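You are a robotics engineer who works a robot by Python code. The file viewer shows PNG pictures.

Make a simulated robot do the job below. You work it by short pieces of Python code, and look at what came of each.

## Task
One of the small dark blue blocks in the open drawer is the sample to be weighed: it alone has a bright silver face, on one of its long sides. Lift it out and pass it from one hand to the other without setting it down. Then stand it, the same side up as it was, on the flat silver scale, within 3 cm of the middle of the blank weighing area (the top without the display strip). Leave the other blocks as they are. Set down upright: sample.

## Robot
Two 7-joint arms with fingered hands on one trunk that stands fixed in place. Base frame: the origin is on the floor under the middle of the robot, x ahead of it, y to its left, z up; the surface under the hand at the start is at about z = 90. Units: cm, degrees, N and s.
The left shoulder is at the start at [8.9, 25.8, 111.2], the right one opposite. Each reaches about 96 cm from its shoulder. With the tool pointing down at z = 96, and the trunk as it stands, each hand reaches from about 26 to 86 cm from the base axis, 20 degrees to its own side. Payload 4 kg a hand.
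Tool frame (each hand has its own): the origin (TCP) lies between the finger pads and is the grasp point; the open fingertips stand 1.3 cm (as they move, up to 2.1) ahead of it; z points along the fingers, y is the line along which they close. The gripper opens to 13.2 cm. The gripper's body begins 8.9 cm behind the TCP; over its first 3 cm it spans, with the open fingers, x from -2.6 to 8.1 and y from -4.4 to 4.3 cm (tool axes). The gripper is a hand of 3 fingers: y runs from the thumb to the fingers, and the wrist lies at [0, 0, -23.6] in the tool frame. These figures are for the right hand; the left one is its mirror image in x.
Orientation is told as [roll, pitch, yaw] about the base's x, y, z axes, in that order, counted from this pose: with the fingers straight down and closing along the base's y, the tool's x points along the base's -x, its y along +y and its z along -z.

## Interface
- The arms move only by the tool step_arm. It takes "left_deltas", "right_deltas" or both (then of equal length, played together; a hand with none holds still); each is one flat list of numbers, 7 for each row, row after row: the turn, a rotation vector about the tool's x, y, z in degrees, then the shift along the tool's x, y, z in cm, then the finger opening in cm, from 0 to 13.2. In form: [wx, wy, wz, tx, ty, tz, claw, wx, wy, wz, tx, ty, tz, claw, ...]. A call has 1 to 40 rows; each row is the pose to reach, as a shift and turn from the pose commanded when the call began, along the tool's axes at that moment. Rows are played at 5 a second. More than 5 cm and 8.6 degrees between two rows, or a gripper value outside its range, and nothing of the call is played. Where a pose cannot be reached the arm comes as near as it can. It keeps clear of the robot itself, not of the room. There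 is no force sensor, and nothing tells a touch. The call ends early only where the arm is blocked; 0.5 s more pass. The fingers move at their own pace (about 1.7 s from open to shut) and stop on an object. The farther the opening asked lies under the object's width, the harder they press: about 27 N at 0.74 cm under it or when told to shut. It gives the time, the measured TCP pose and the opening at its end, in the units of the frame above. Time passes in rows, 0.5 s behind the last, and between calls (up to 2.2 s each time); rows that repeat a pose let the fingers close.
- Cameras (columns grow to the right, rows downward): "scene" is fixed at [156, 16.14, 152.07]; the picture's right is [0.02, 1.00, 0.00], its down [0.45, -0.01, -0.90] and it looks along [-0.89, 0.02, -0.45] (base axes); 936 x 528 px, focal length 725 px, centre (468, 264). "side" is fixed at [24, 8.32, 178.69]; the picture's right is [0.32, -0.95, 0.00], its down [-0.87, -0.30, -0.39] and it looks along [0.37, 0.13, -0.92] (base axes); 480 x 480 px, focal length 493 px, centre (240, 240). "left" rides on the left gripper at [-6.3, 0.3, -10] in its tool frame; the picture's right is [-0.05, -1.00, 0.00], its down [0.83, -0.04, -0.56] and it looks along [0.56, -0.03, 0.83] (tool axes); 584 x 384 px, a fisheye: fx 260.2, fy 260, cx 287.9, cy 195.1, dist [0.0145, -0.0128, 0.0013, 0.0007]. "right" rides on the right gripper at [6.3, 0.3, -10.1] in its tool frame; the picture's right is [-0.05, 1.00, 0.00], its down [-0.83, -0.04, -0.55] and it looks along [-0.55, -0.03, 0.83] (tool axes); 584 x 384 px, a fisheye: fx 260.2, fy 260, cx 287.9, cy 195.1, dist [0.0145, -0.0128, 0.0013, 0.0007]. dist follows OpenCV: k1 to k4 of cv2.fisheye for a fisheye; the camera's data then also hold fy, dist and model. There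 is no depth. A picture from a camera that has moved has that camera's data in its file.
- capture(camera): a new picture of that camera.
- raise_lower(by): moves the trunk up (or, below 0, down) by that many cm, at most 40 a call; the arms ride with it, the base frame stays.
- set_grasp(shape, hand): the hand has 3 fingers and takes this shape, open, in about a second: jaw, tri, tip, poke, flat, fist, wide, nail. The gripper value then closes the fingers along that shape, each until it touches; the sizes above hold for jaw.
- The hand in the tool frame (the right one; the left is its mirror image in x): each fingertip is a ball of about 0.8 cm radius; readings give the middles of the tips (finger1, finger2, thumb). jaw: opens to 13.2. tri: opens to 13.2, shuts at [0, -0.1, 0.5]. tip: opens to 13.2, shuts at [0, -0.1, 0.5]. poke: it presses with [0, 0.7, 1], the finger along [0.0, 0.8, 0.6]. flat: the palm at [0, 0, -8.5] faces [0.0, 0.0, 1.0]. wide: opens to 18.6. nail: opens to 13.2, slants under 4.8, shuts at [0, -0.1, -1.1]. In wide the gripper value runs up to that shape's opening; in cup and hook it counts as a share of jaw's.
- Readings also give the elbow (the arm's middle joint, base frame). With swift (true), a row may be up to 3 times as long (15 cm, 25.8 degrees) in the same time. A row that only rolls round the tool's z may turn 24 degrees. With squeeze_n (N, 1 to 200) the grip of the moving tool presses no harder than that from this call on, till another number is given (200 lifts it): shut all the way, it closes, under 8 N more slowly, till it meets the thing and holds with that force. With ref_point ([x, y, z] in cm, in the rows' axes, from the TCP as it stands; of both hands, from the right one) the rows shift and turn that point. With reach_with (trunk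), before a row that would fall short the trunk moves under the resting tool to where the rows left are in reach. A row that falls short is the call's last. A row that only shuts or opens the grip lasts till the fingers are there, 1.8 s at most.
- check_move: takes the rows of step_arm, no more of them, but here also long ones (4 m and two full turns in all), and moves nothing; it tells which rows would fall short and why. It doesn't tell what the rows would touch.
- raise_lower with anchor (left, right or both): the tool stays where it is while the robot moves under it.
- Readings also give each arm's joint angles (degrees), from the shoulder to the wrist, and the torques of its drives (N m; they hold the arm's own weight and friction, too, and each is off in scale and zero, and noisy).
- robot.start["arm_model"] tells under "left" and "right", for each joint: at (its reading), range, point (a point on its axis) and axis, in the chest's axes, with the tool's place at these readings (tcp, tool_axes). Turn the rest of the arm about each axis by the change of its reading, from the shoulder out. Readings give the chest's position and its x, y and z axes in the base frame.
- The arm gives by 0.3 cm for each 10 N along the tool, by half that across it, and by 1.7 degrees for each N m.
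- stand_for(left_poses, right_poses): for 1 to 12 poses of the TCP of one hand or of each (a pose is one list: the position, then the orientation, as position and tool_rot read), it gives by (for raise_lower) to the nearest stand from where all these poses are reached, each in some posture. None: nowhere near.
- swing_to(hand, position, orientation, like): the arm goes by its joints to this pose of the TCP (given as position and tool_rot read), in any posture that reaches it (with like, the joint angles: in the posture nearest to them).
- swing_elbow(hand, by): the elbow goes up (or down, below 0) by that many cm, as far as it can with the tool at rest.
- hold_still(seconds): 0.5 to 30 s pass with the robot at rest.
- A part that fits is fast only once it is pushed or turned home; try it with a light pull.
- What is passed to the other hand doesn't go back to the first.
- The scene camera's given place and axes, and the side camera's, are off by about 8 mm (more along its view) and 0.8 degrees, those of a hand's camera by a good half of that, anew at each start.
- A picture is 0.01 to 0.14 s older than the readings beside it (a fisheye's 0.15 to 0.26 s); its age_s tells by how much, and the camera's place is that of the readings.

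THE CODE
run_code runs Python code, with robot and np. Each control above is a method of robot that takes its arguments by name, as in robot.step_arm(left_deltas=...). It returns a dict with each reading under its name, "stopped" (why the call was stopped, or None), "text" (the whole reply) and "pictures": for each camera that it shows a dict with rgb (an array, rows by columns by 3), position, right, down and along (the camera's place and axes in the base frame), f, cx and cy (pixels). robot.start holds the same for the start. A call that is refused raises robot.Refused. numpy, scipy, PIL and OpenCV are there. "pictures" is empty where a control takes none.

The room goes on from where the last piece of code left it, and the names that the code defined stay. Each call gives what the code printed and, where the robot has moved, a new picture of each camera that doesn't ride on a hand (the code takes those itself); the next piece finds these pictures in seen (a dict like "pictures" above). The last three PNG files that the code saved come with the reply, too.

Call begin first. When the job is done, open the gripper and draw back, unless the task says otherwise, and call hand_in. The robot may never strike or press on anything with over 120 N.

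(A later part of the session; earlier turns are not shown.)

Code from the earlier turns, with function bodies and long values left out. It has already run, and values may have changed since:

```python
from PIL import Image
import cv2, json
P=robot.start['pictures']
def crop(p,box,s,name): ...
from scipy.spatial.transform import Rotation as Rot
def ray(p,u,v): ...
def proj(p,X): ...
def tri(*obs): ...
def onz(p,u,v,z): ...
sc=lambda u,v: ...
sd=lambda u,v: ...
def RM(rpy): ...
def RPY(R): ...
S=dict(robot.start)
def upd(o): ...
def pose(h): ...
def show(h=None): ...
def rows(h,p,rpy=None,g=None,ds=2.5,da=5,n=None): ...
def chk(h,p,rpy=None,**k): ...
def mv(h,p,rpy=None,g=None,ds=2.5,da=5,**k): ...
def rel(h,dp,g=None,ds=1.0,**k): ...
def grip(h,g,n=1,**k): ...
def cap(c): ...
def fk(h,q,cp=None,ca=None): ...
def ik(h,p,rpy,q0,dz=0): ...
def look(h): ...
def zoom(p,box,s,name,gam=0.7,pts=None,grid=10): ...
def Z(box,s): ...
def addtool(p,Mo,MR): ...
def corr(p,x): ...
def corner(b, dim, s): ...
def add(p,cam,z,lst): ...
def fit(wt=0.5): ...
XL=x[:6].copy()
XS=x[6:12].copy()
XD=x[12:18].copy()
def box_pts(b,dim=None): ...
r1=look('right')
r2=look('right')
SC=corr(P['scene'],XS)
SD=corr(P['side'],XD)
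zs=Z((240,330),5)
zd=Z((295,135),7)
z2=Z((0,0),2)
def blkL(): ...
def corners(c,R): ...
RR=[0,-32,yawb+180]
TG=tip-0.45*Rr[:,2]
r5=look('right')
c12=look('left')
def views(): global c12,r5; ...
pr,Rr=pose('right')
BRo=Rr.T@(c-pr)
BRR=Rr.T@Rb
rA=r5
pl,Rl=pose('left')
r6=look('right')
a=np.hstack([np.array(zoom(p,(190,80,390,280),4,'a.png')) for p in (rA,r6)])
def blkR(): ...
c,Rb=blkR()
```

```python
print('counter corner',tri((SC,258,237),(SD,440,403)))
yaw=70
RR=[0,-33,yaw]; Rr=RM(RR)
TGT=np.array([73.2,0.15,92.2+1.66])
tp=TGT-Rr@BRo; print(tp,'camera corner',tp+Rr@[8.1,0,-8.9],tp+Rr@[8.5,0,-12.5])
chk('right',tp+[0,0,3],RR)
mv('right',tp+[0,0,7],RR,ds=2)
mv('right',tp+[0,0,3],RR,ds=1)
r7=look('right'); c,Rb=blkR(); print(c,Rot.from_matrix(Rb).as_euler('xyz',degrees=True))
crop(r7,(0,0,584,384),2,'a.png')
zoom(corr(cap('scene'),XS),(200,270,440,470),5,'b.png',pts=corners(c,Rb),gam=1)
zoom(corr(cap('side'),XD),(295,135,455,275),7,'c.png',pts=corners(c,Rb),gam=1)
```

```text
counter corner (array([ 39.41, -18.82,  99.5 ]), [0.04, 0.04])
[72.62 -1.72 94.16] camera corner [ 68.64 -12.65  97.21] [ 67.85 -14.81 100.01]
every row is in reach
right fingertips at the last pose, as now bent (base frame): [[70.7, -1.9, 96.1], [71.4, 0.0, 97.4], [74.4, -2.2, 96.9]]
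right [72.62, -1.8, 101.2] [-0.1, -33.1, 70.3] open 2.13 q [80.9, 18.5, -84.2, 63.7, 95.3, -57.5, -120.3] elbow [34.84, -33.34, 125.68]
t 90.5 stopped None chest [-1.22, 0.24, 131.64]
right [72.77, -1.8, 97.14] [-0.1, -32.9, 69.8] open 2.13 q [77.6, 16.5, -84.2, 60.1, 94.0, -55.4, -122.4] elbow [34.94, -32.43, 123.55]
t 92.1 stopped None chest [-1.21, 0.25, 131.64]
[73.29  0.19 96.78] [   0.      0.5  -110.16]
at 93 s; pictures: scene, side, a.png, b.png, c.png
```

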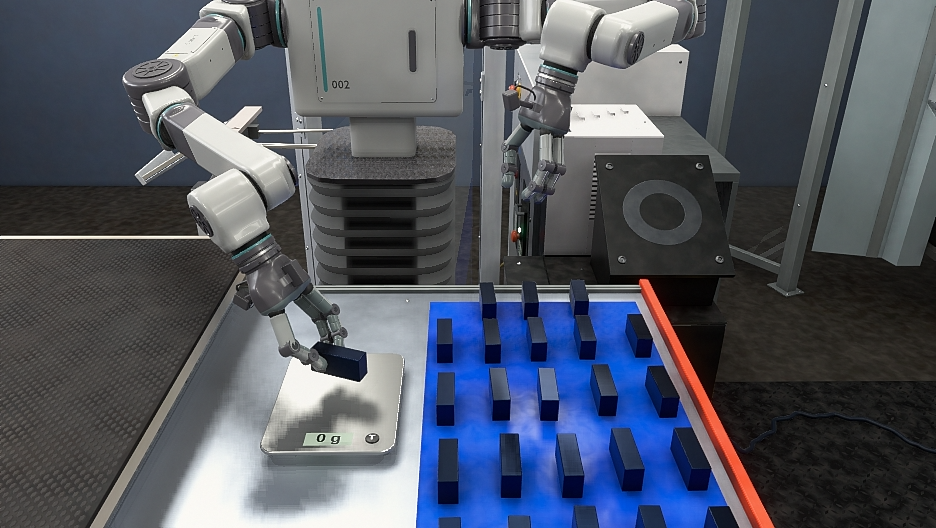

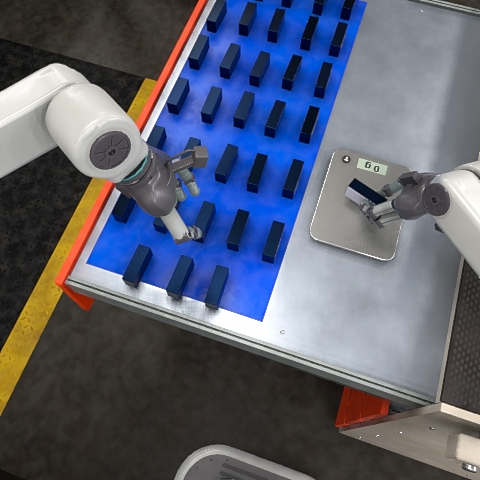

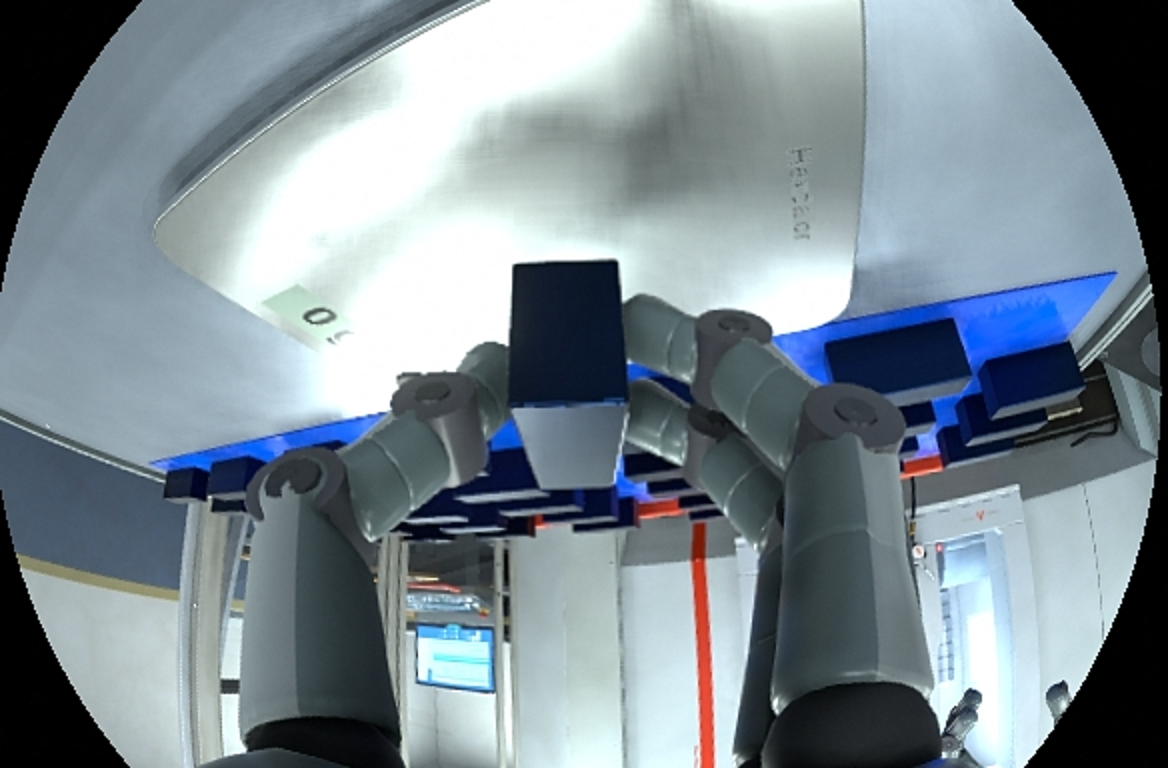

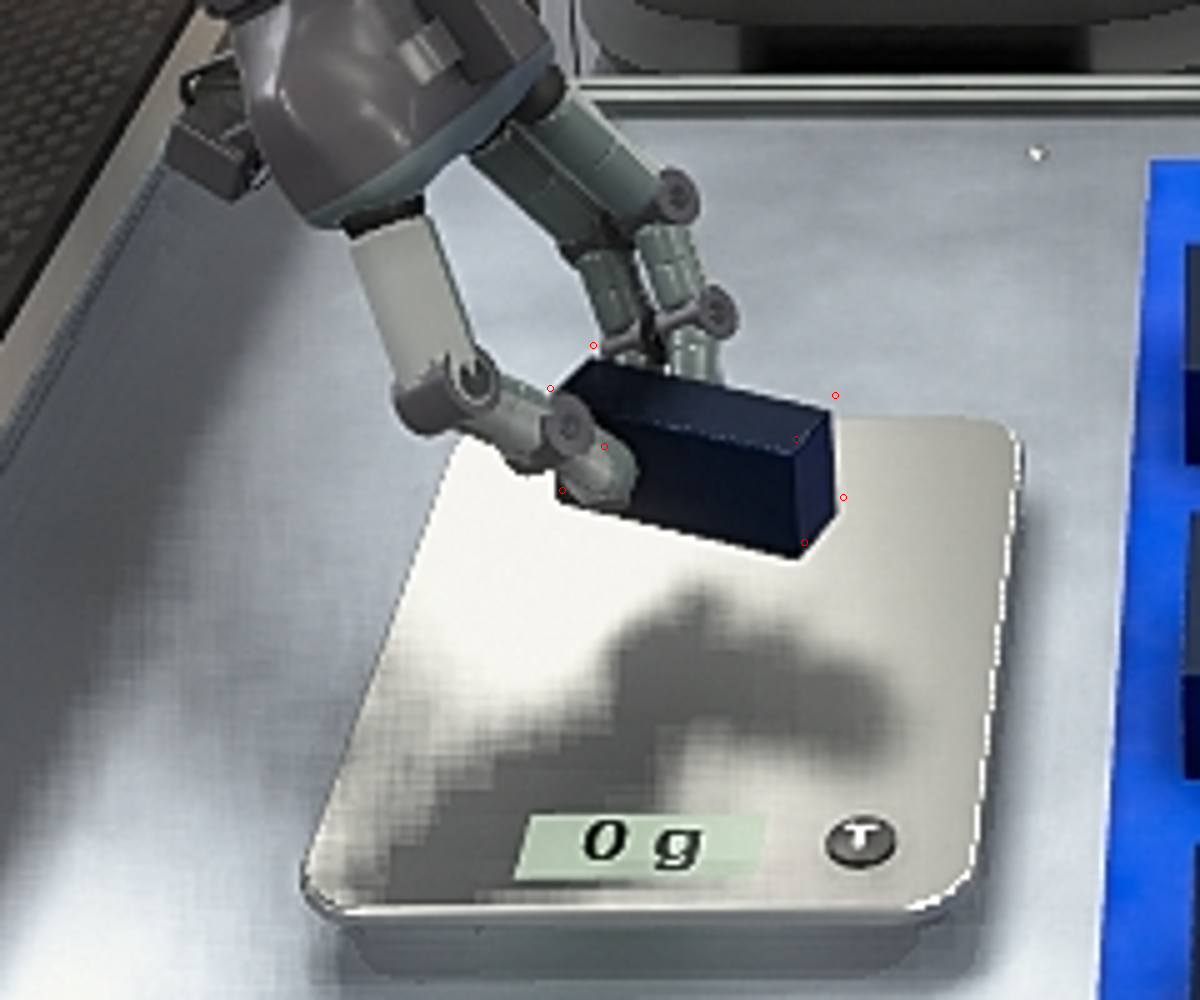

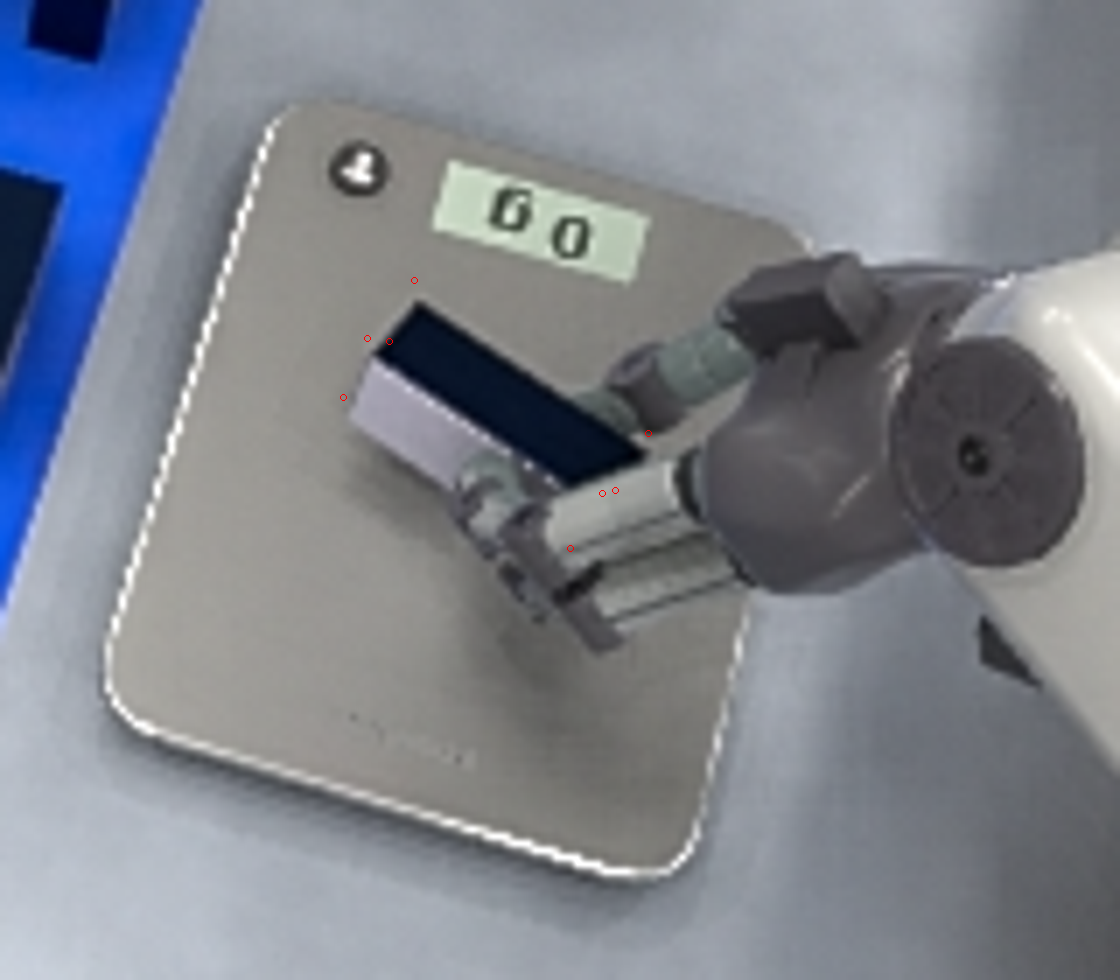

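```python
zs2=Z((200,270),5)
a,_=tri((SC,*zs2(795,455)),(SD,*zd(419,300))); b,_=tri((SC,*zs2(831,412)),(SD,*zd(372,354)))
print('top corners',a,b,'pred',[p for p in corners(c,Rb)][5::2])
print('display corners',[tri((SC,*zs(*u)),(SD,*zd(*v)))[0] for u,v in [((331,516),(634,283)),((567,516),(432,229)),((316,576),(651,215)),((557,575),(449,159))]])
print('logo hand',tri((r1,*z2(574,184)),(r2,*z2(669,178)),(r7,*z2(800,149))),tri((r1,*z2(293,233)),(r2,*z2(281,234)),(r7,*z2(318,317))))
strip=[]
def peek():
    upd(robot.hold_still(seconds=0.5)); s=cap('scene'); rr=cap('right')
    i1=Image.fromarray(s['rgb']).crop((280,330,400,455)).resize((480,500),Image.BICUBIC)
    i2=Image.fromarray(rr['rgb']).crop((205,90,365,260)).resize((480,510),Image.BICUBIC)
    strip.append(np.vstack([np.array(i1),np.array(i2)])); Image.fromarray(np.hstack(strip[-4:])).save('a.png')
    print('bottom z',blkR()[0][2]-1.66,S['right_joint torques'])
rel('right',[0,0,-1.5],ds=0.5); peek()
rel('right',[0,0,-0.6],ds=0.3); peek()
```

```text
top corners [75.47  3.09 97.86] [73.43  3.86 97.88] pred [array([75.64,  3.28, 98.47]), array([73.49,  4.07, 98.47])]
display corners [array([82.21, -3.23, 91.28]), array([82.17,  2.84, 91.24]), array([84.6 , -3.18, 91.35]), array([84.61,  2.92, 91.38])]
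logo hand (array([66.28, -1.7 , 92.06]), [0.06, 0.07, 0.05]) (array([83.49, -0.88, 92.1 ]), [0.05, 0.12, 0.16])
right [72.65, -1.68, 95.63] [0.0, -32.9, 69.8] open 2.13 q [77.1, 15.8, -85.3, 58.5, 94.9, -54.1, -123.7] elbow [34.86, -32.16, 123.06]
t 94.4 stopped None chest [-1.27, 0.24, 131.72]
bottom z 93.63151952461789 [23.67, 0.04, 9.86, 0.89, -0.5, 0.45, -0.08]
right [72.67, -1.76, 95.1] [0.0, -32.9, 69.8] open 2.13 q [76.5, 15.5, -85.2, 57.8, 94.8, -53.8, -124.3] elbow [34.68, -31.77, 123.01]
t 95.6 stopped None chest [-1.27, 0.24, 131.72]
bottom z 93.1713834617934 [24.49, -0.36, 9.73, 0.86, -0.45, 0.44, -0.08]
at 96 s; pictures: scene, side, a.png
```

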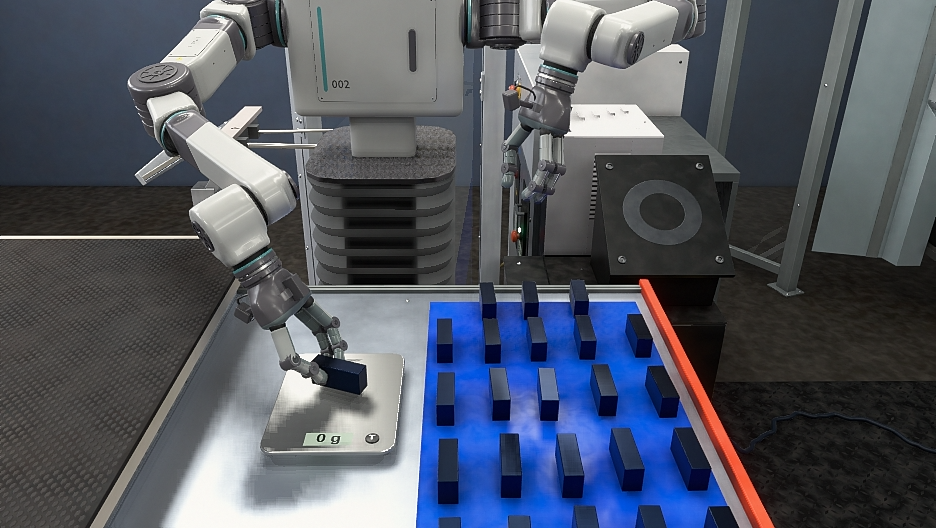

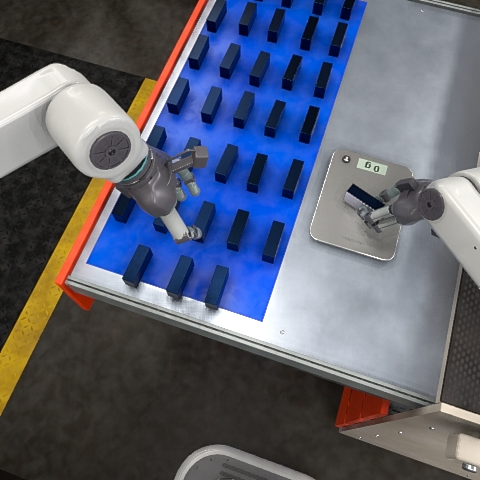

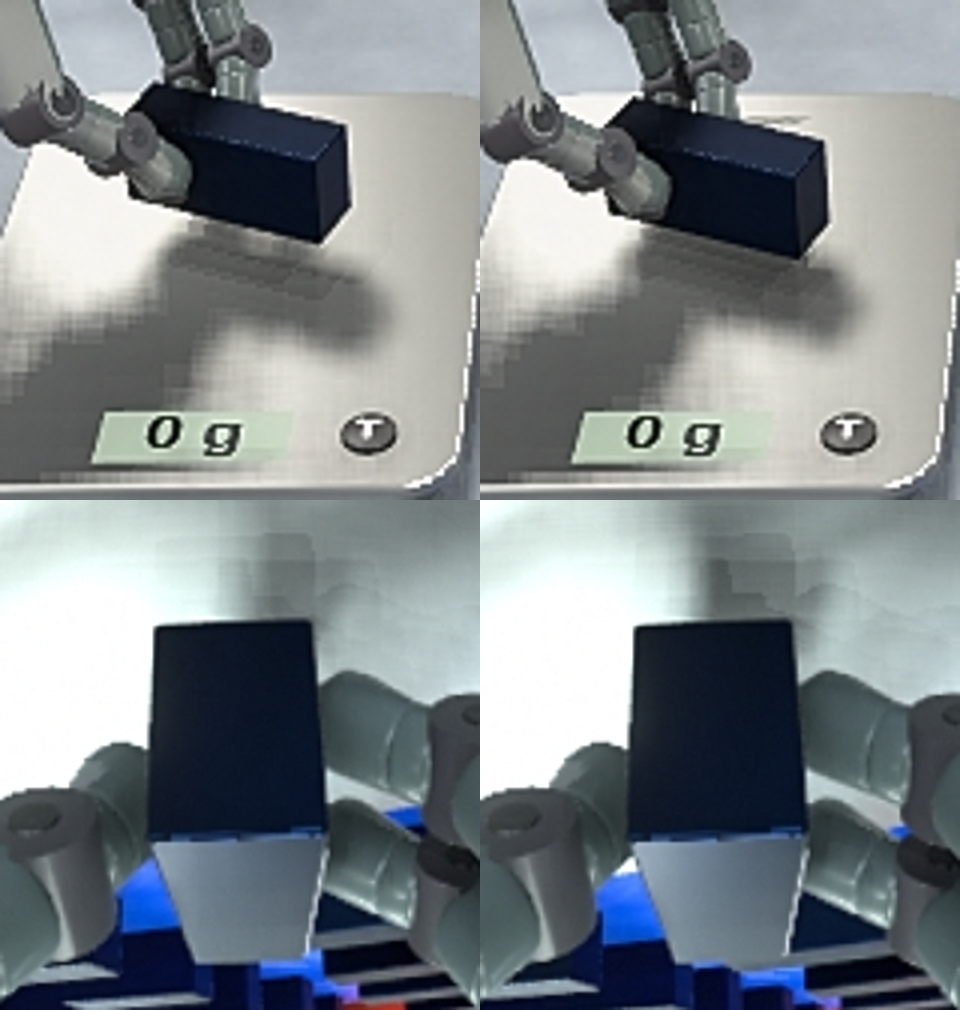

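```python
strip=[]
rel('right',[0,0,-0.65],ds=0.25); peek()
rel('right',[0,0,-0.25],ds=0.13); peek()
rel('right',[0,0,-0.2],ds=0.1); peek()
```

```text
right [72.58, -1.76, 94.5] [-0.1, -32.9, 69.8] open 2.13 q [76.0, 15.3, -85.2, 57.5, 94.6, -53.4, -124.5] elbow [34.61, -31.73, 122.75]
t 96.9 stopped None chest [-1.27, 0.25, 131.72]
bottom z 92.5413834617934 [24.08, 0.69, 10.05, 0.97, -0.49, 0.44, -0.01]
right [72.77, -1.77, 94.27] [0.0, -32.9, 69.8] open 2.11 q [75.8, 15.1, -85.2, 57.1, 94.6, -53.3, -124.8] elbow [34.4, -31.45, 122.26]
t 98.1 stopped None chest [-1.27, 0.25, 131.72]
bottom z 92.30151952461789 [23.97, 0.13, 9.65, 0.95, -0.44, 0.46, -0.07]
right [72.58, -1.78, 94.13] [0.0, -32.9, 69.7] open 2.05 q [75.6, 14.9, -85.1, 56.7, 94.6, -53.2, -125.0] elbow [34.65, -31.4, 122.3]
t 99.5 stopped None chest [-1.32, 0.24, 131.72]
bottom z 92.16151952461789 [22.36, 0.15, 8.0, 0.52, -0.55, 0.19, -0.03]
at 100 s; pictures: scene, side, a.png
```

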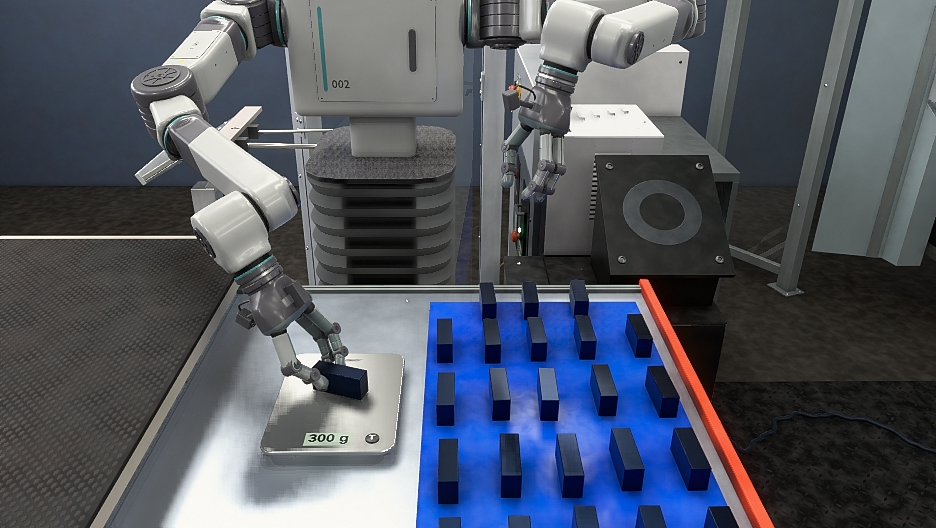

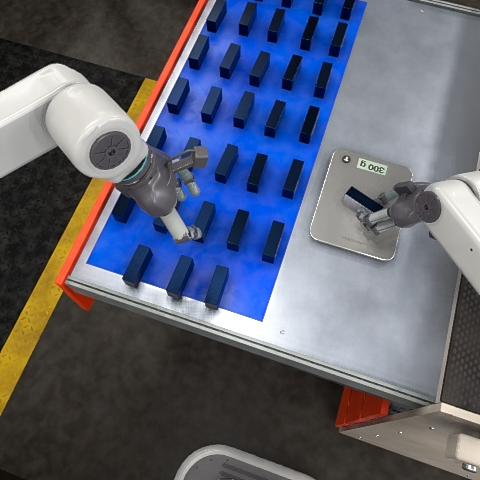

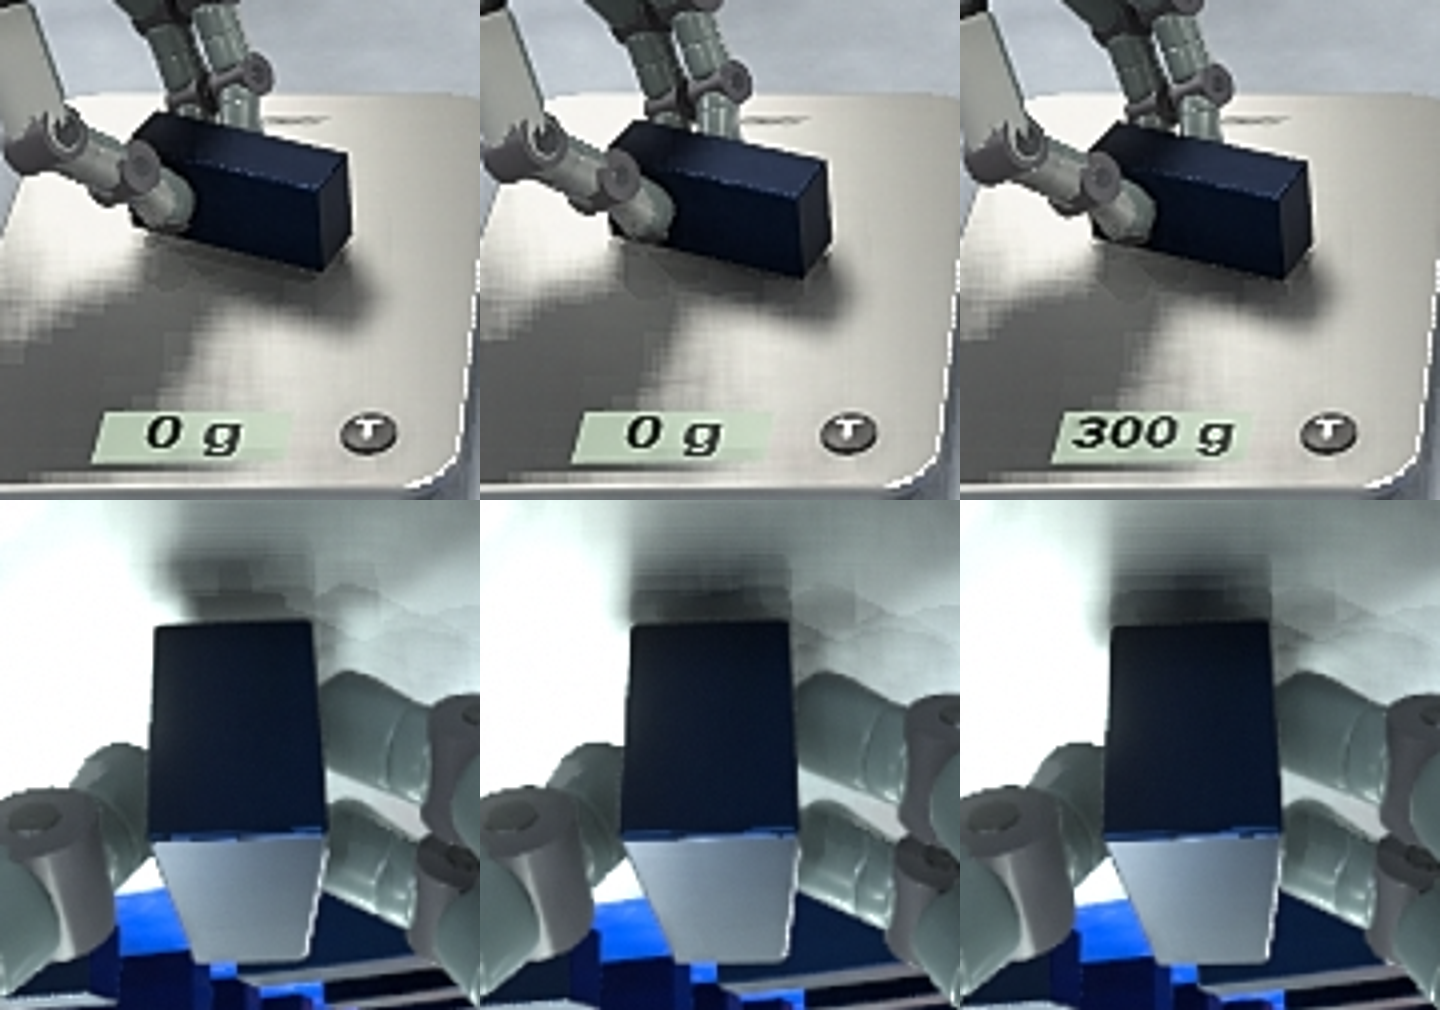

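```python
strip=[]
grip('right',2.8); peek()
grip('right',5.5); peek()
pr,Rr=pose('right')
mv('right',pr-5*Rr[:,2]+[0,0,1],None,ds=0.8); peek()
```

```text
right [72.64, -1.74, 94.04] [0.0, -32.9, 69.7] open 2.64 q [75.6, 14.9, -85.1, 56.6, 94.6, -53.2, -125.1] elbow [34.34, -31.33, 122.3]
t 101.2 stopped None chest [-1.23, 0.22, 131.74]
[[1.23, 2.18, 0.49], [-1.2, 2.09, 0.52], [0.07, -2.23, 0.48]]
bottom z 92.09151952461788 [22.87, 0.43, 9.16, 1.24, -0.47, 0.18, -0.01]
right [72.65, -1.75, 94.05] [0.0, -32.9, 69.7] open 5.42 q [75.6, 14.9, -85.1, 56.6, 94.6, -53.2, -125.1] elbow [34.34, -31.33, 122.3]
t 102.5 stopped None chest [-1.23, 0.22, 131.74]
[[1.24, 3.51, 0.49], [-1.3, 3.6, 0.47], [0.04, -3.58, 0.42]]
bottom z 92.09151952461788 [23.03, -0.17, 8.76, 1.1, -0.54, 0.23, 0.0]
right [71.62, -4.24, 99.27] [0.0, -32.9, 69.7] open 5.42 q [79.6, 22.6, -85.4, 67.7, 95.2, -55.8, -120.3] elbow [34.03, -36.04, 124.87]
t 105.1 stopped None chest [-1.25, 0.18, 131.75]
bottom z 97.30151952461789 [22.34, 0.36, 9.83, 0.27, -0.51, 0.31, -0.01]
at 106 s; pictures: scene, side, a.png
```

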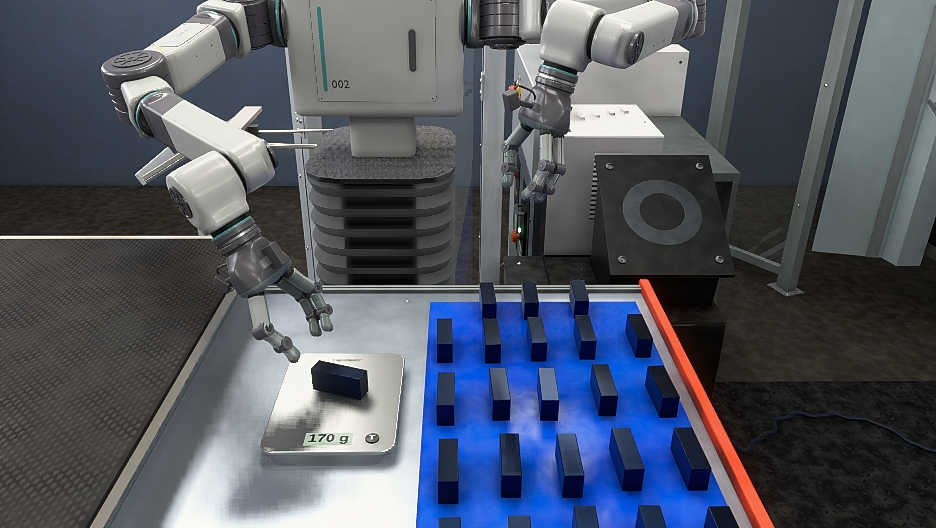

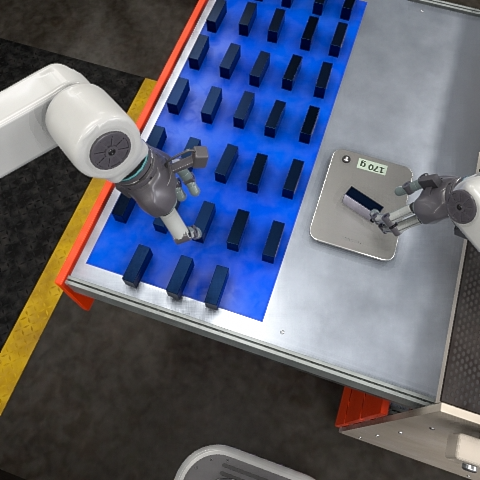

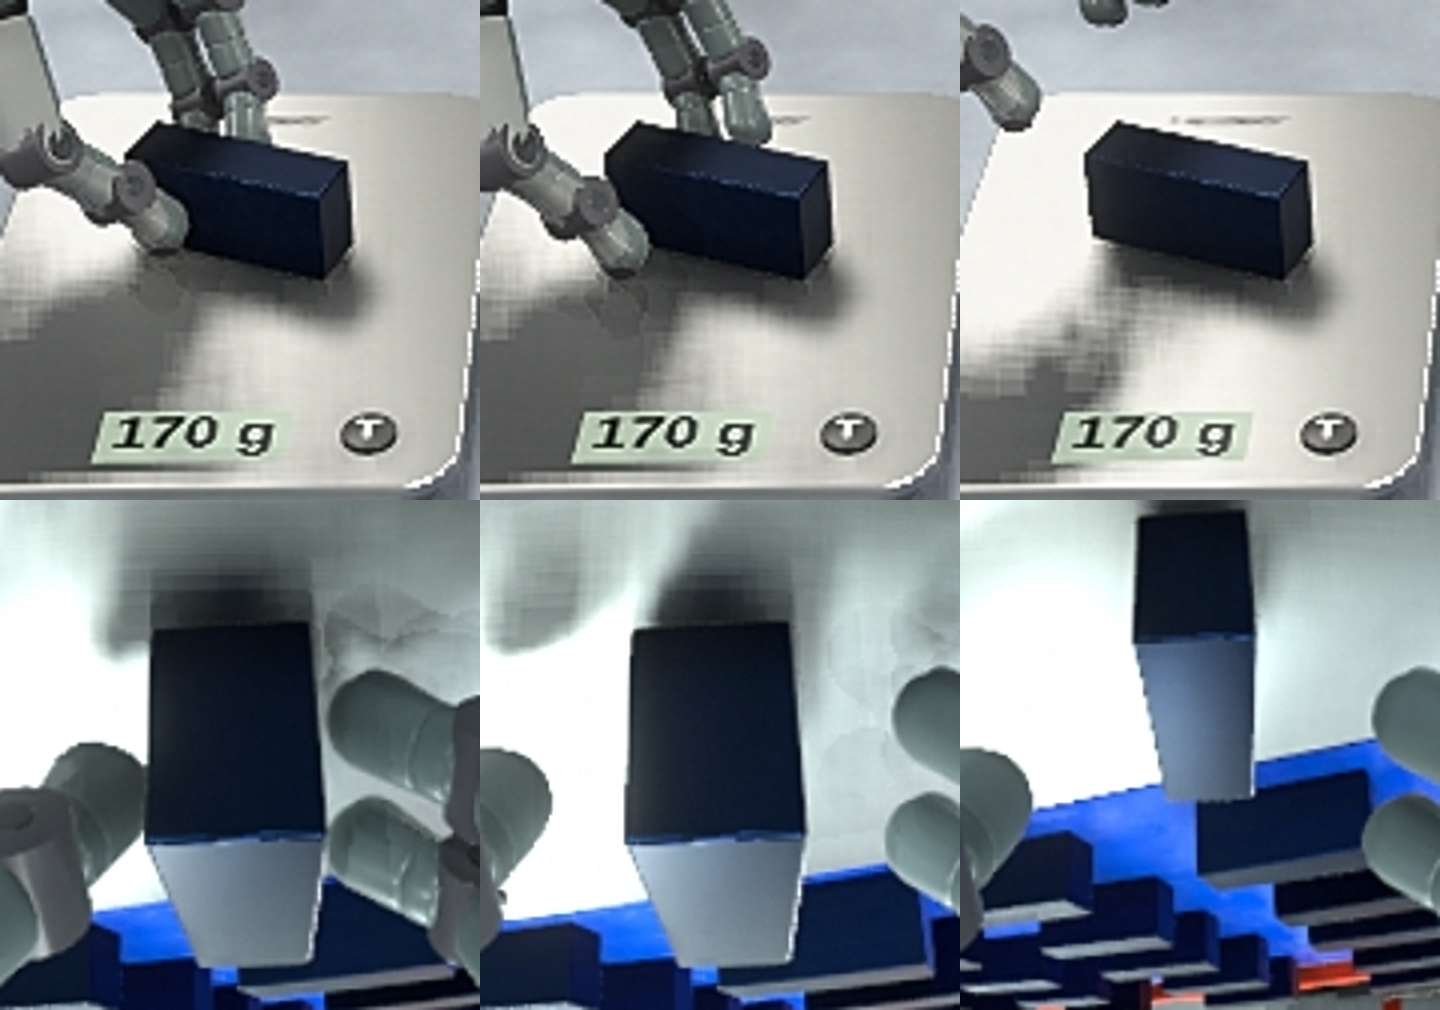

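```python
mv('right',[68,-6,112],[0,-20,60],ds=2)
mv('right',[56,-20,122],[0,-10,20],g=13.2)
mv('left',[50,44,122],[0,-10,-10],g=13.2)
upd(robot.hold_still(seconds=3))
sf=cap('scene'); df=cap('side')
# top-down rectified view of the scale's top plane, 40 px per cm
def topdown(p,z):
    xs=np.arange(62,88,.04); ys=np.arange(-11,11,.04); X,Y=np.meshgrid(xs,ys,indexing='ij')
    d=np.stack([X,Y,np.full_like(X,z)],-1)-p['position']; w=d@p['along']
    return cv2.remap(p['rgb'],(p['cx']+p['f']*(d@p['right'])/w).astype('f4'),(p['cy']+p['f']*(d@p['down'])/w).astype('f4'),cv2.INTER_CUBIC)
Image.fromarray(np.hstack([topdown(corr(sf,XS),91.35),topdown(corr(df,XD),91.35)])).save('a.png')
zp=lambda u,v:(280+u/4-.5,330+v/4-.5)
bot=[onz(SC,*zp(*u),91.35) for u in [(133,236),(353,241),(324,279)]]; print('foot corners',bot,'centre',(bot[0]+bot[1])/2)
print('scale edges',[onz(SC,*zs(*u),91.35) for u in [(550,116),(420,612),(175,365),(800,365),(450,516)]])
Image.fromarray(np.hstack([P['side']['rgb'][:340,50:380],df['rgb'][:340,50:380]])).resize((1320,680),Image.BICUBIC).save('b.png')
Image.fromarray(np.hstack([P['scene']['rgb'][270:,410:780],sf['rgb'][270:,410:780]])).resize((1480,516),Image.BICUBIC).save('c.png')
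```

```text
right [68.17, -6.03, 111.85] [-0.2, -20.1, 60.3] open 5.42 q [93.7, 26.0, -87.6, 80.4, 92.7, -73.2, -96.1] elbow [34.09, -37.61, 132.2]
t 107.9 stopped None chest [-1.19, 0.19, 131.38]
right [55.97, -20.08, 122.18] [-0.1, -9.7, 19.7] open 13.09 q [107.6, 48.7, -87.7, 109.5, 97.6, -92.2, -48.2] elbow [25.98, -49.29, 137.62]
t 110.3 stopped None chest [-1.17, 0.12, 131.34]
left [49.79, 44.1, 122.09] [0.1, -9.7, -10.0] open 13.19 q [119.5, 77.1, -101.6, 93.6, -84.3, 94.9, -83.3] elbow [12.29, 58.12, 135.95]
t 113.0 stopped None chest [-1.4, 0.19, 131.7]
foot corners [array([72.81, -3.94, 91.35]), array([73.09,  3.8 , 91.35]), array([75.27,  3.05, 91.35])] centre [72.95 -0.07 91.35]
scale edges [array([63.74, -0.01, 91.35]), array([85.95, -0.24, 91.35]), array([76.  , -8.56, 91.35]), array([75.99,  8.46, 91.35]), array([82.3 , -0.08, 91.35])]
at 116 s; pictures: scene, side, a.png, b.png, c.png
```

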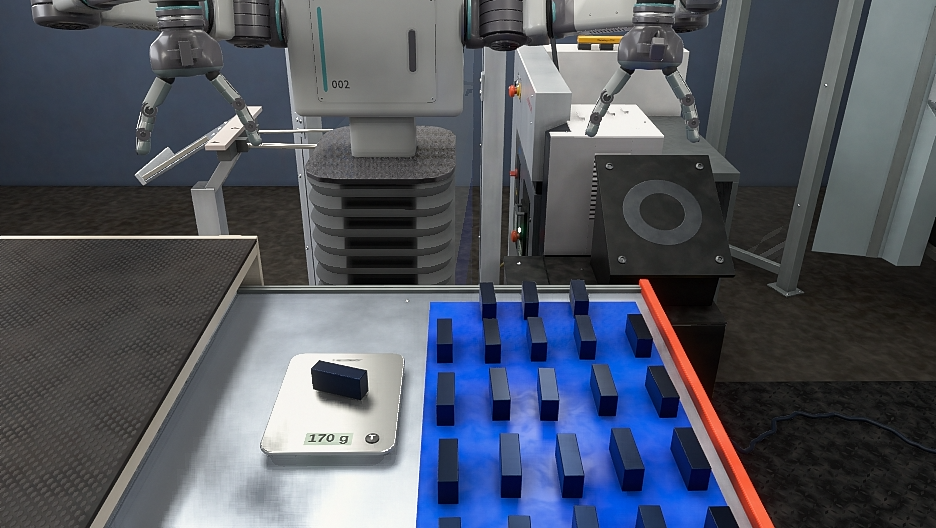

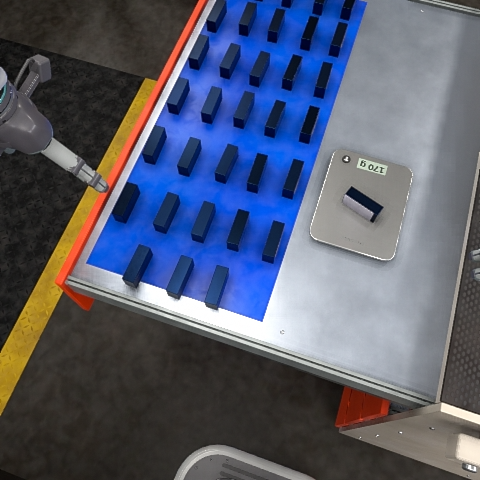

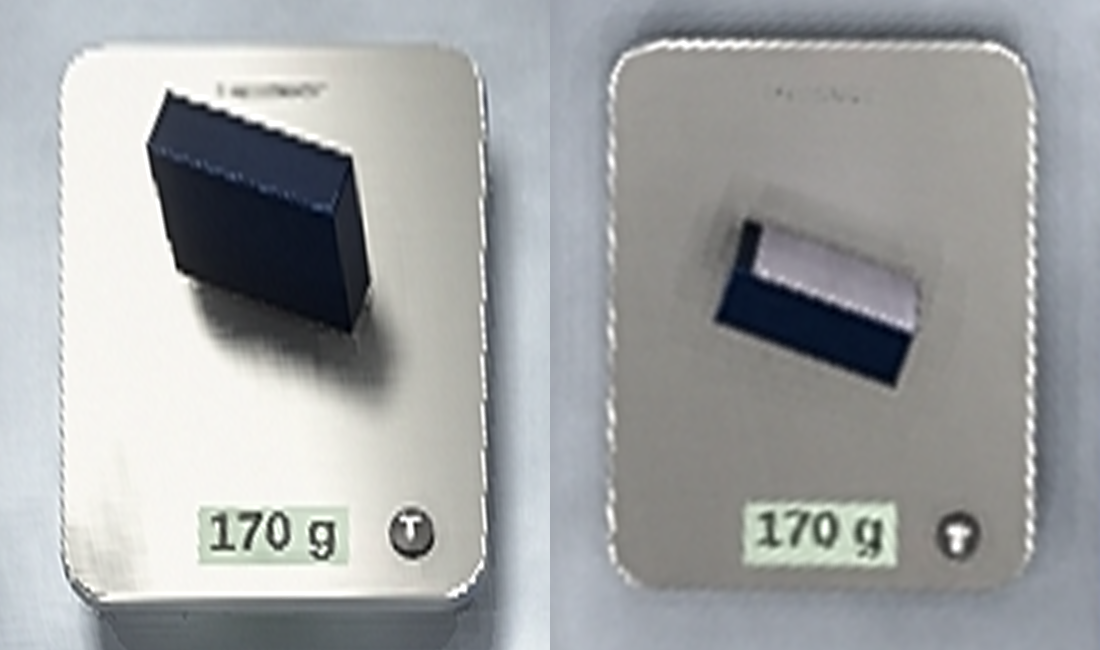

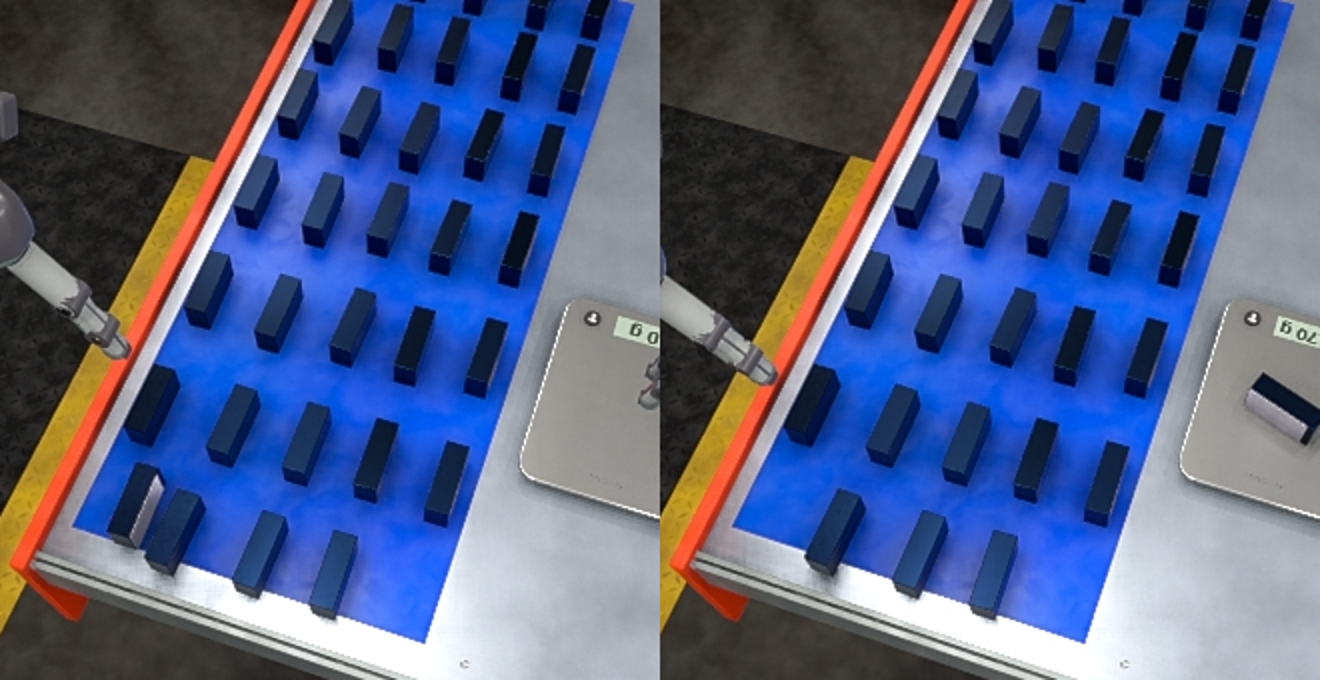

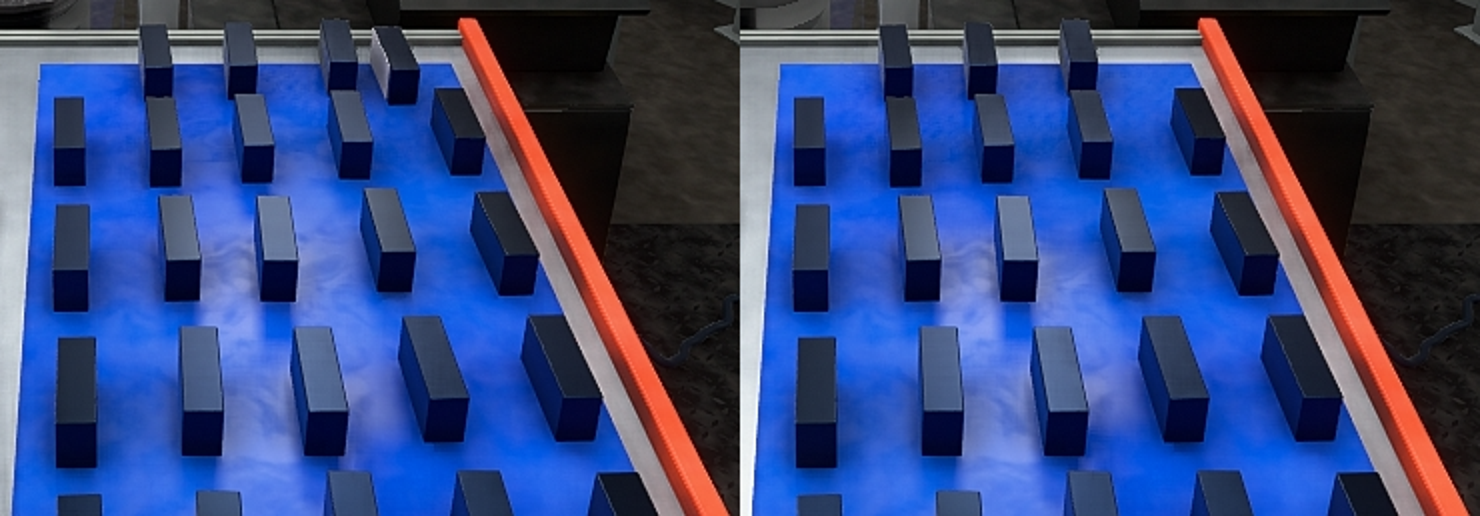

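Request:
hand_in()

```text
Handed in.
```

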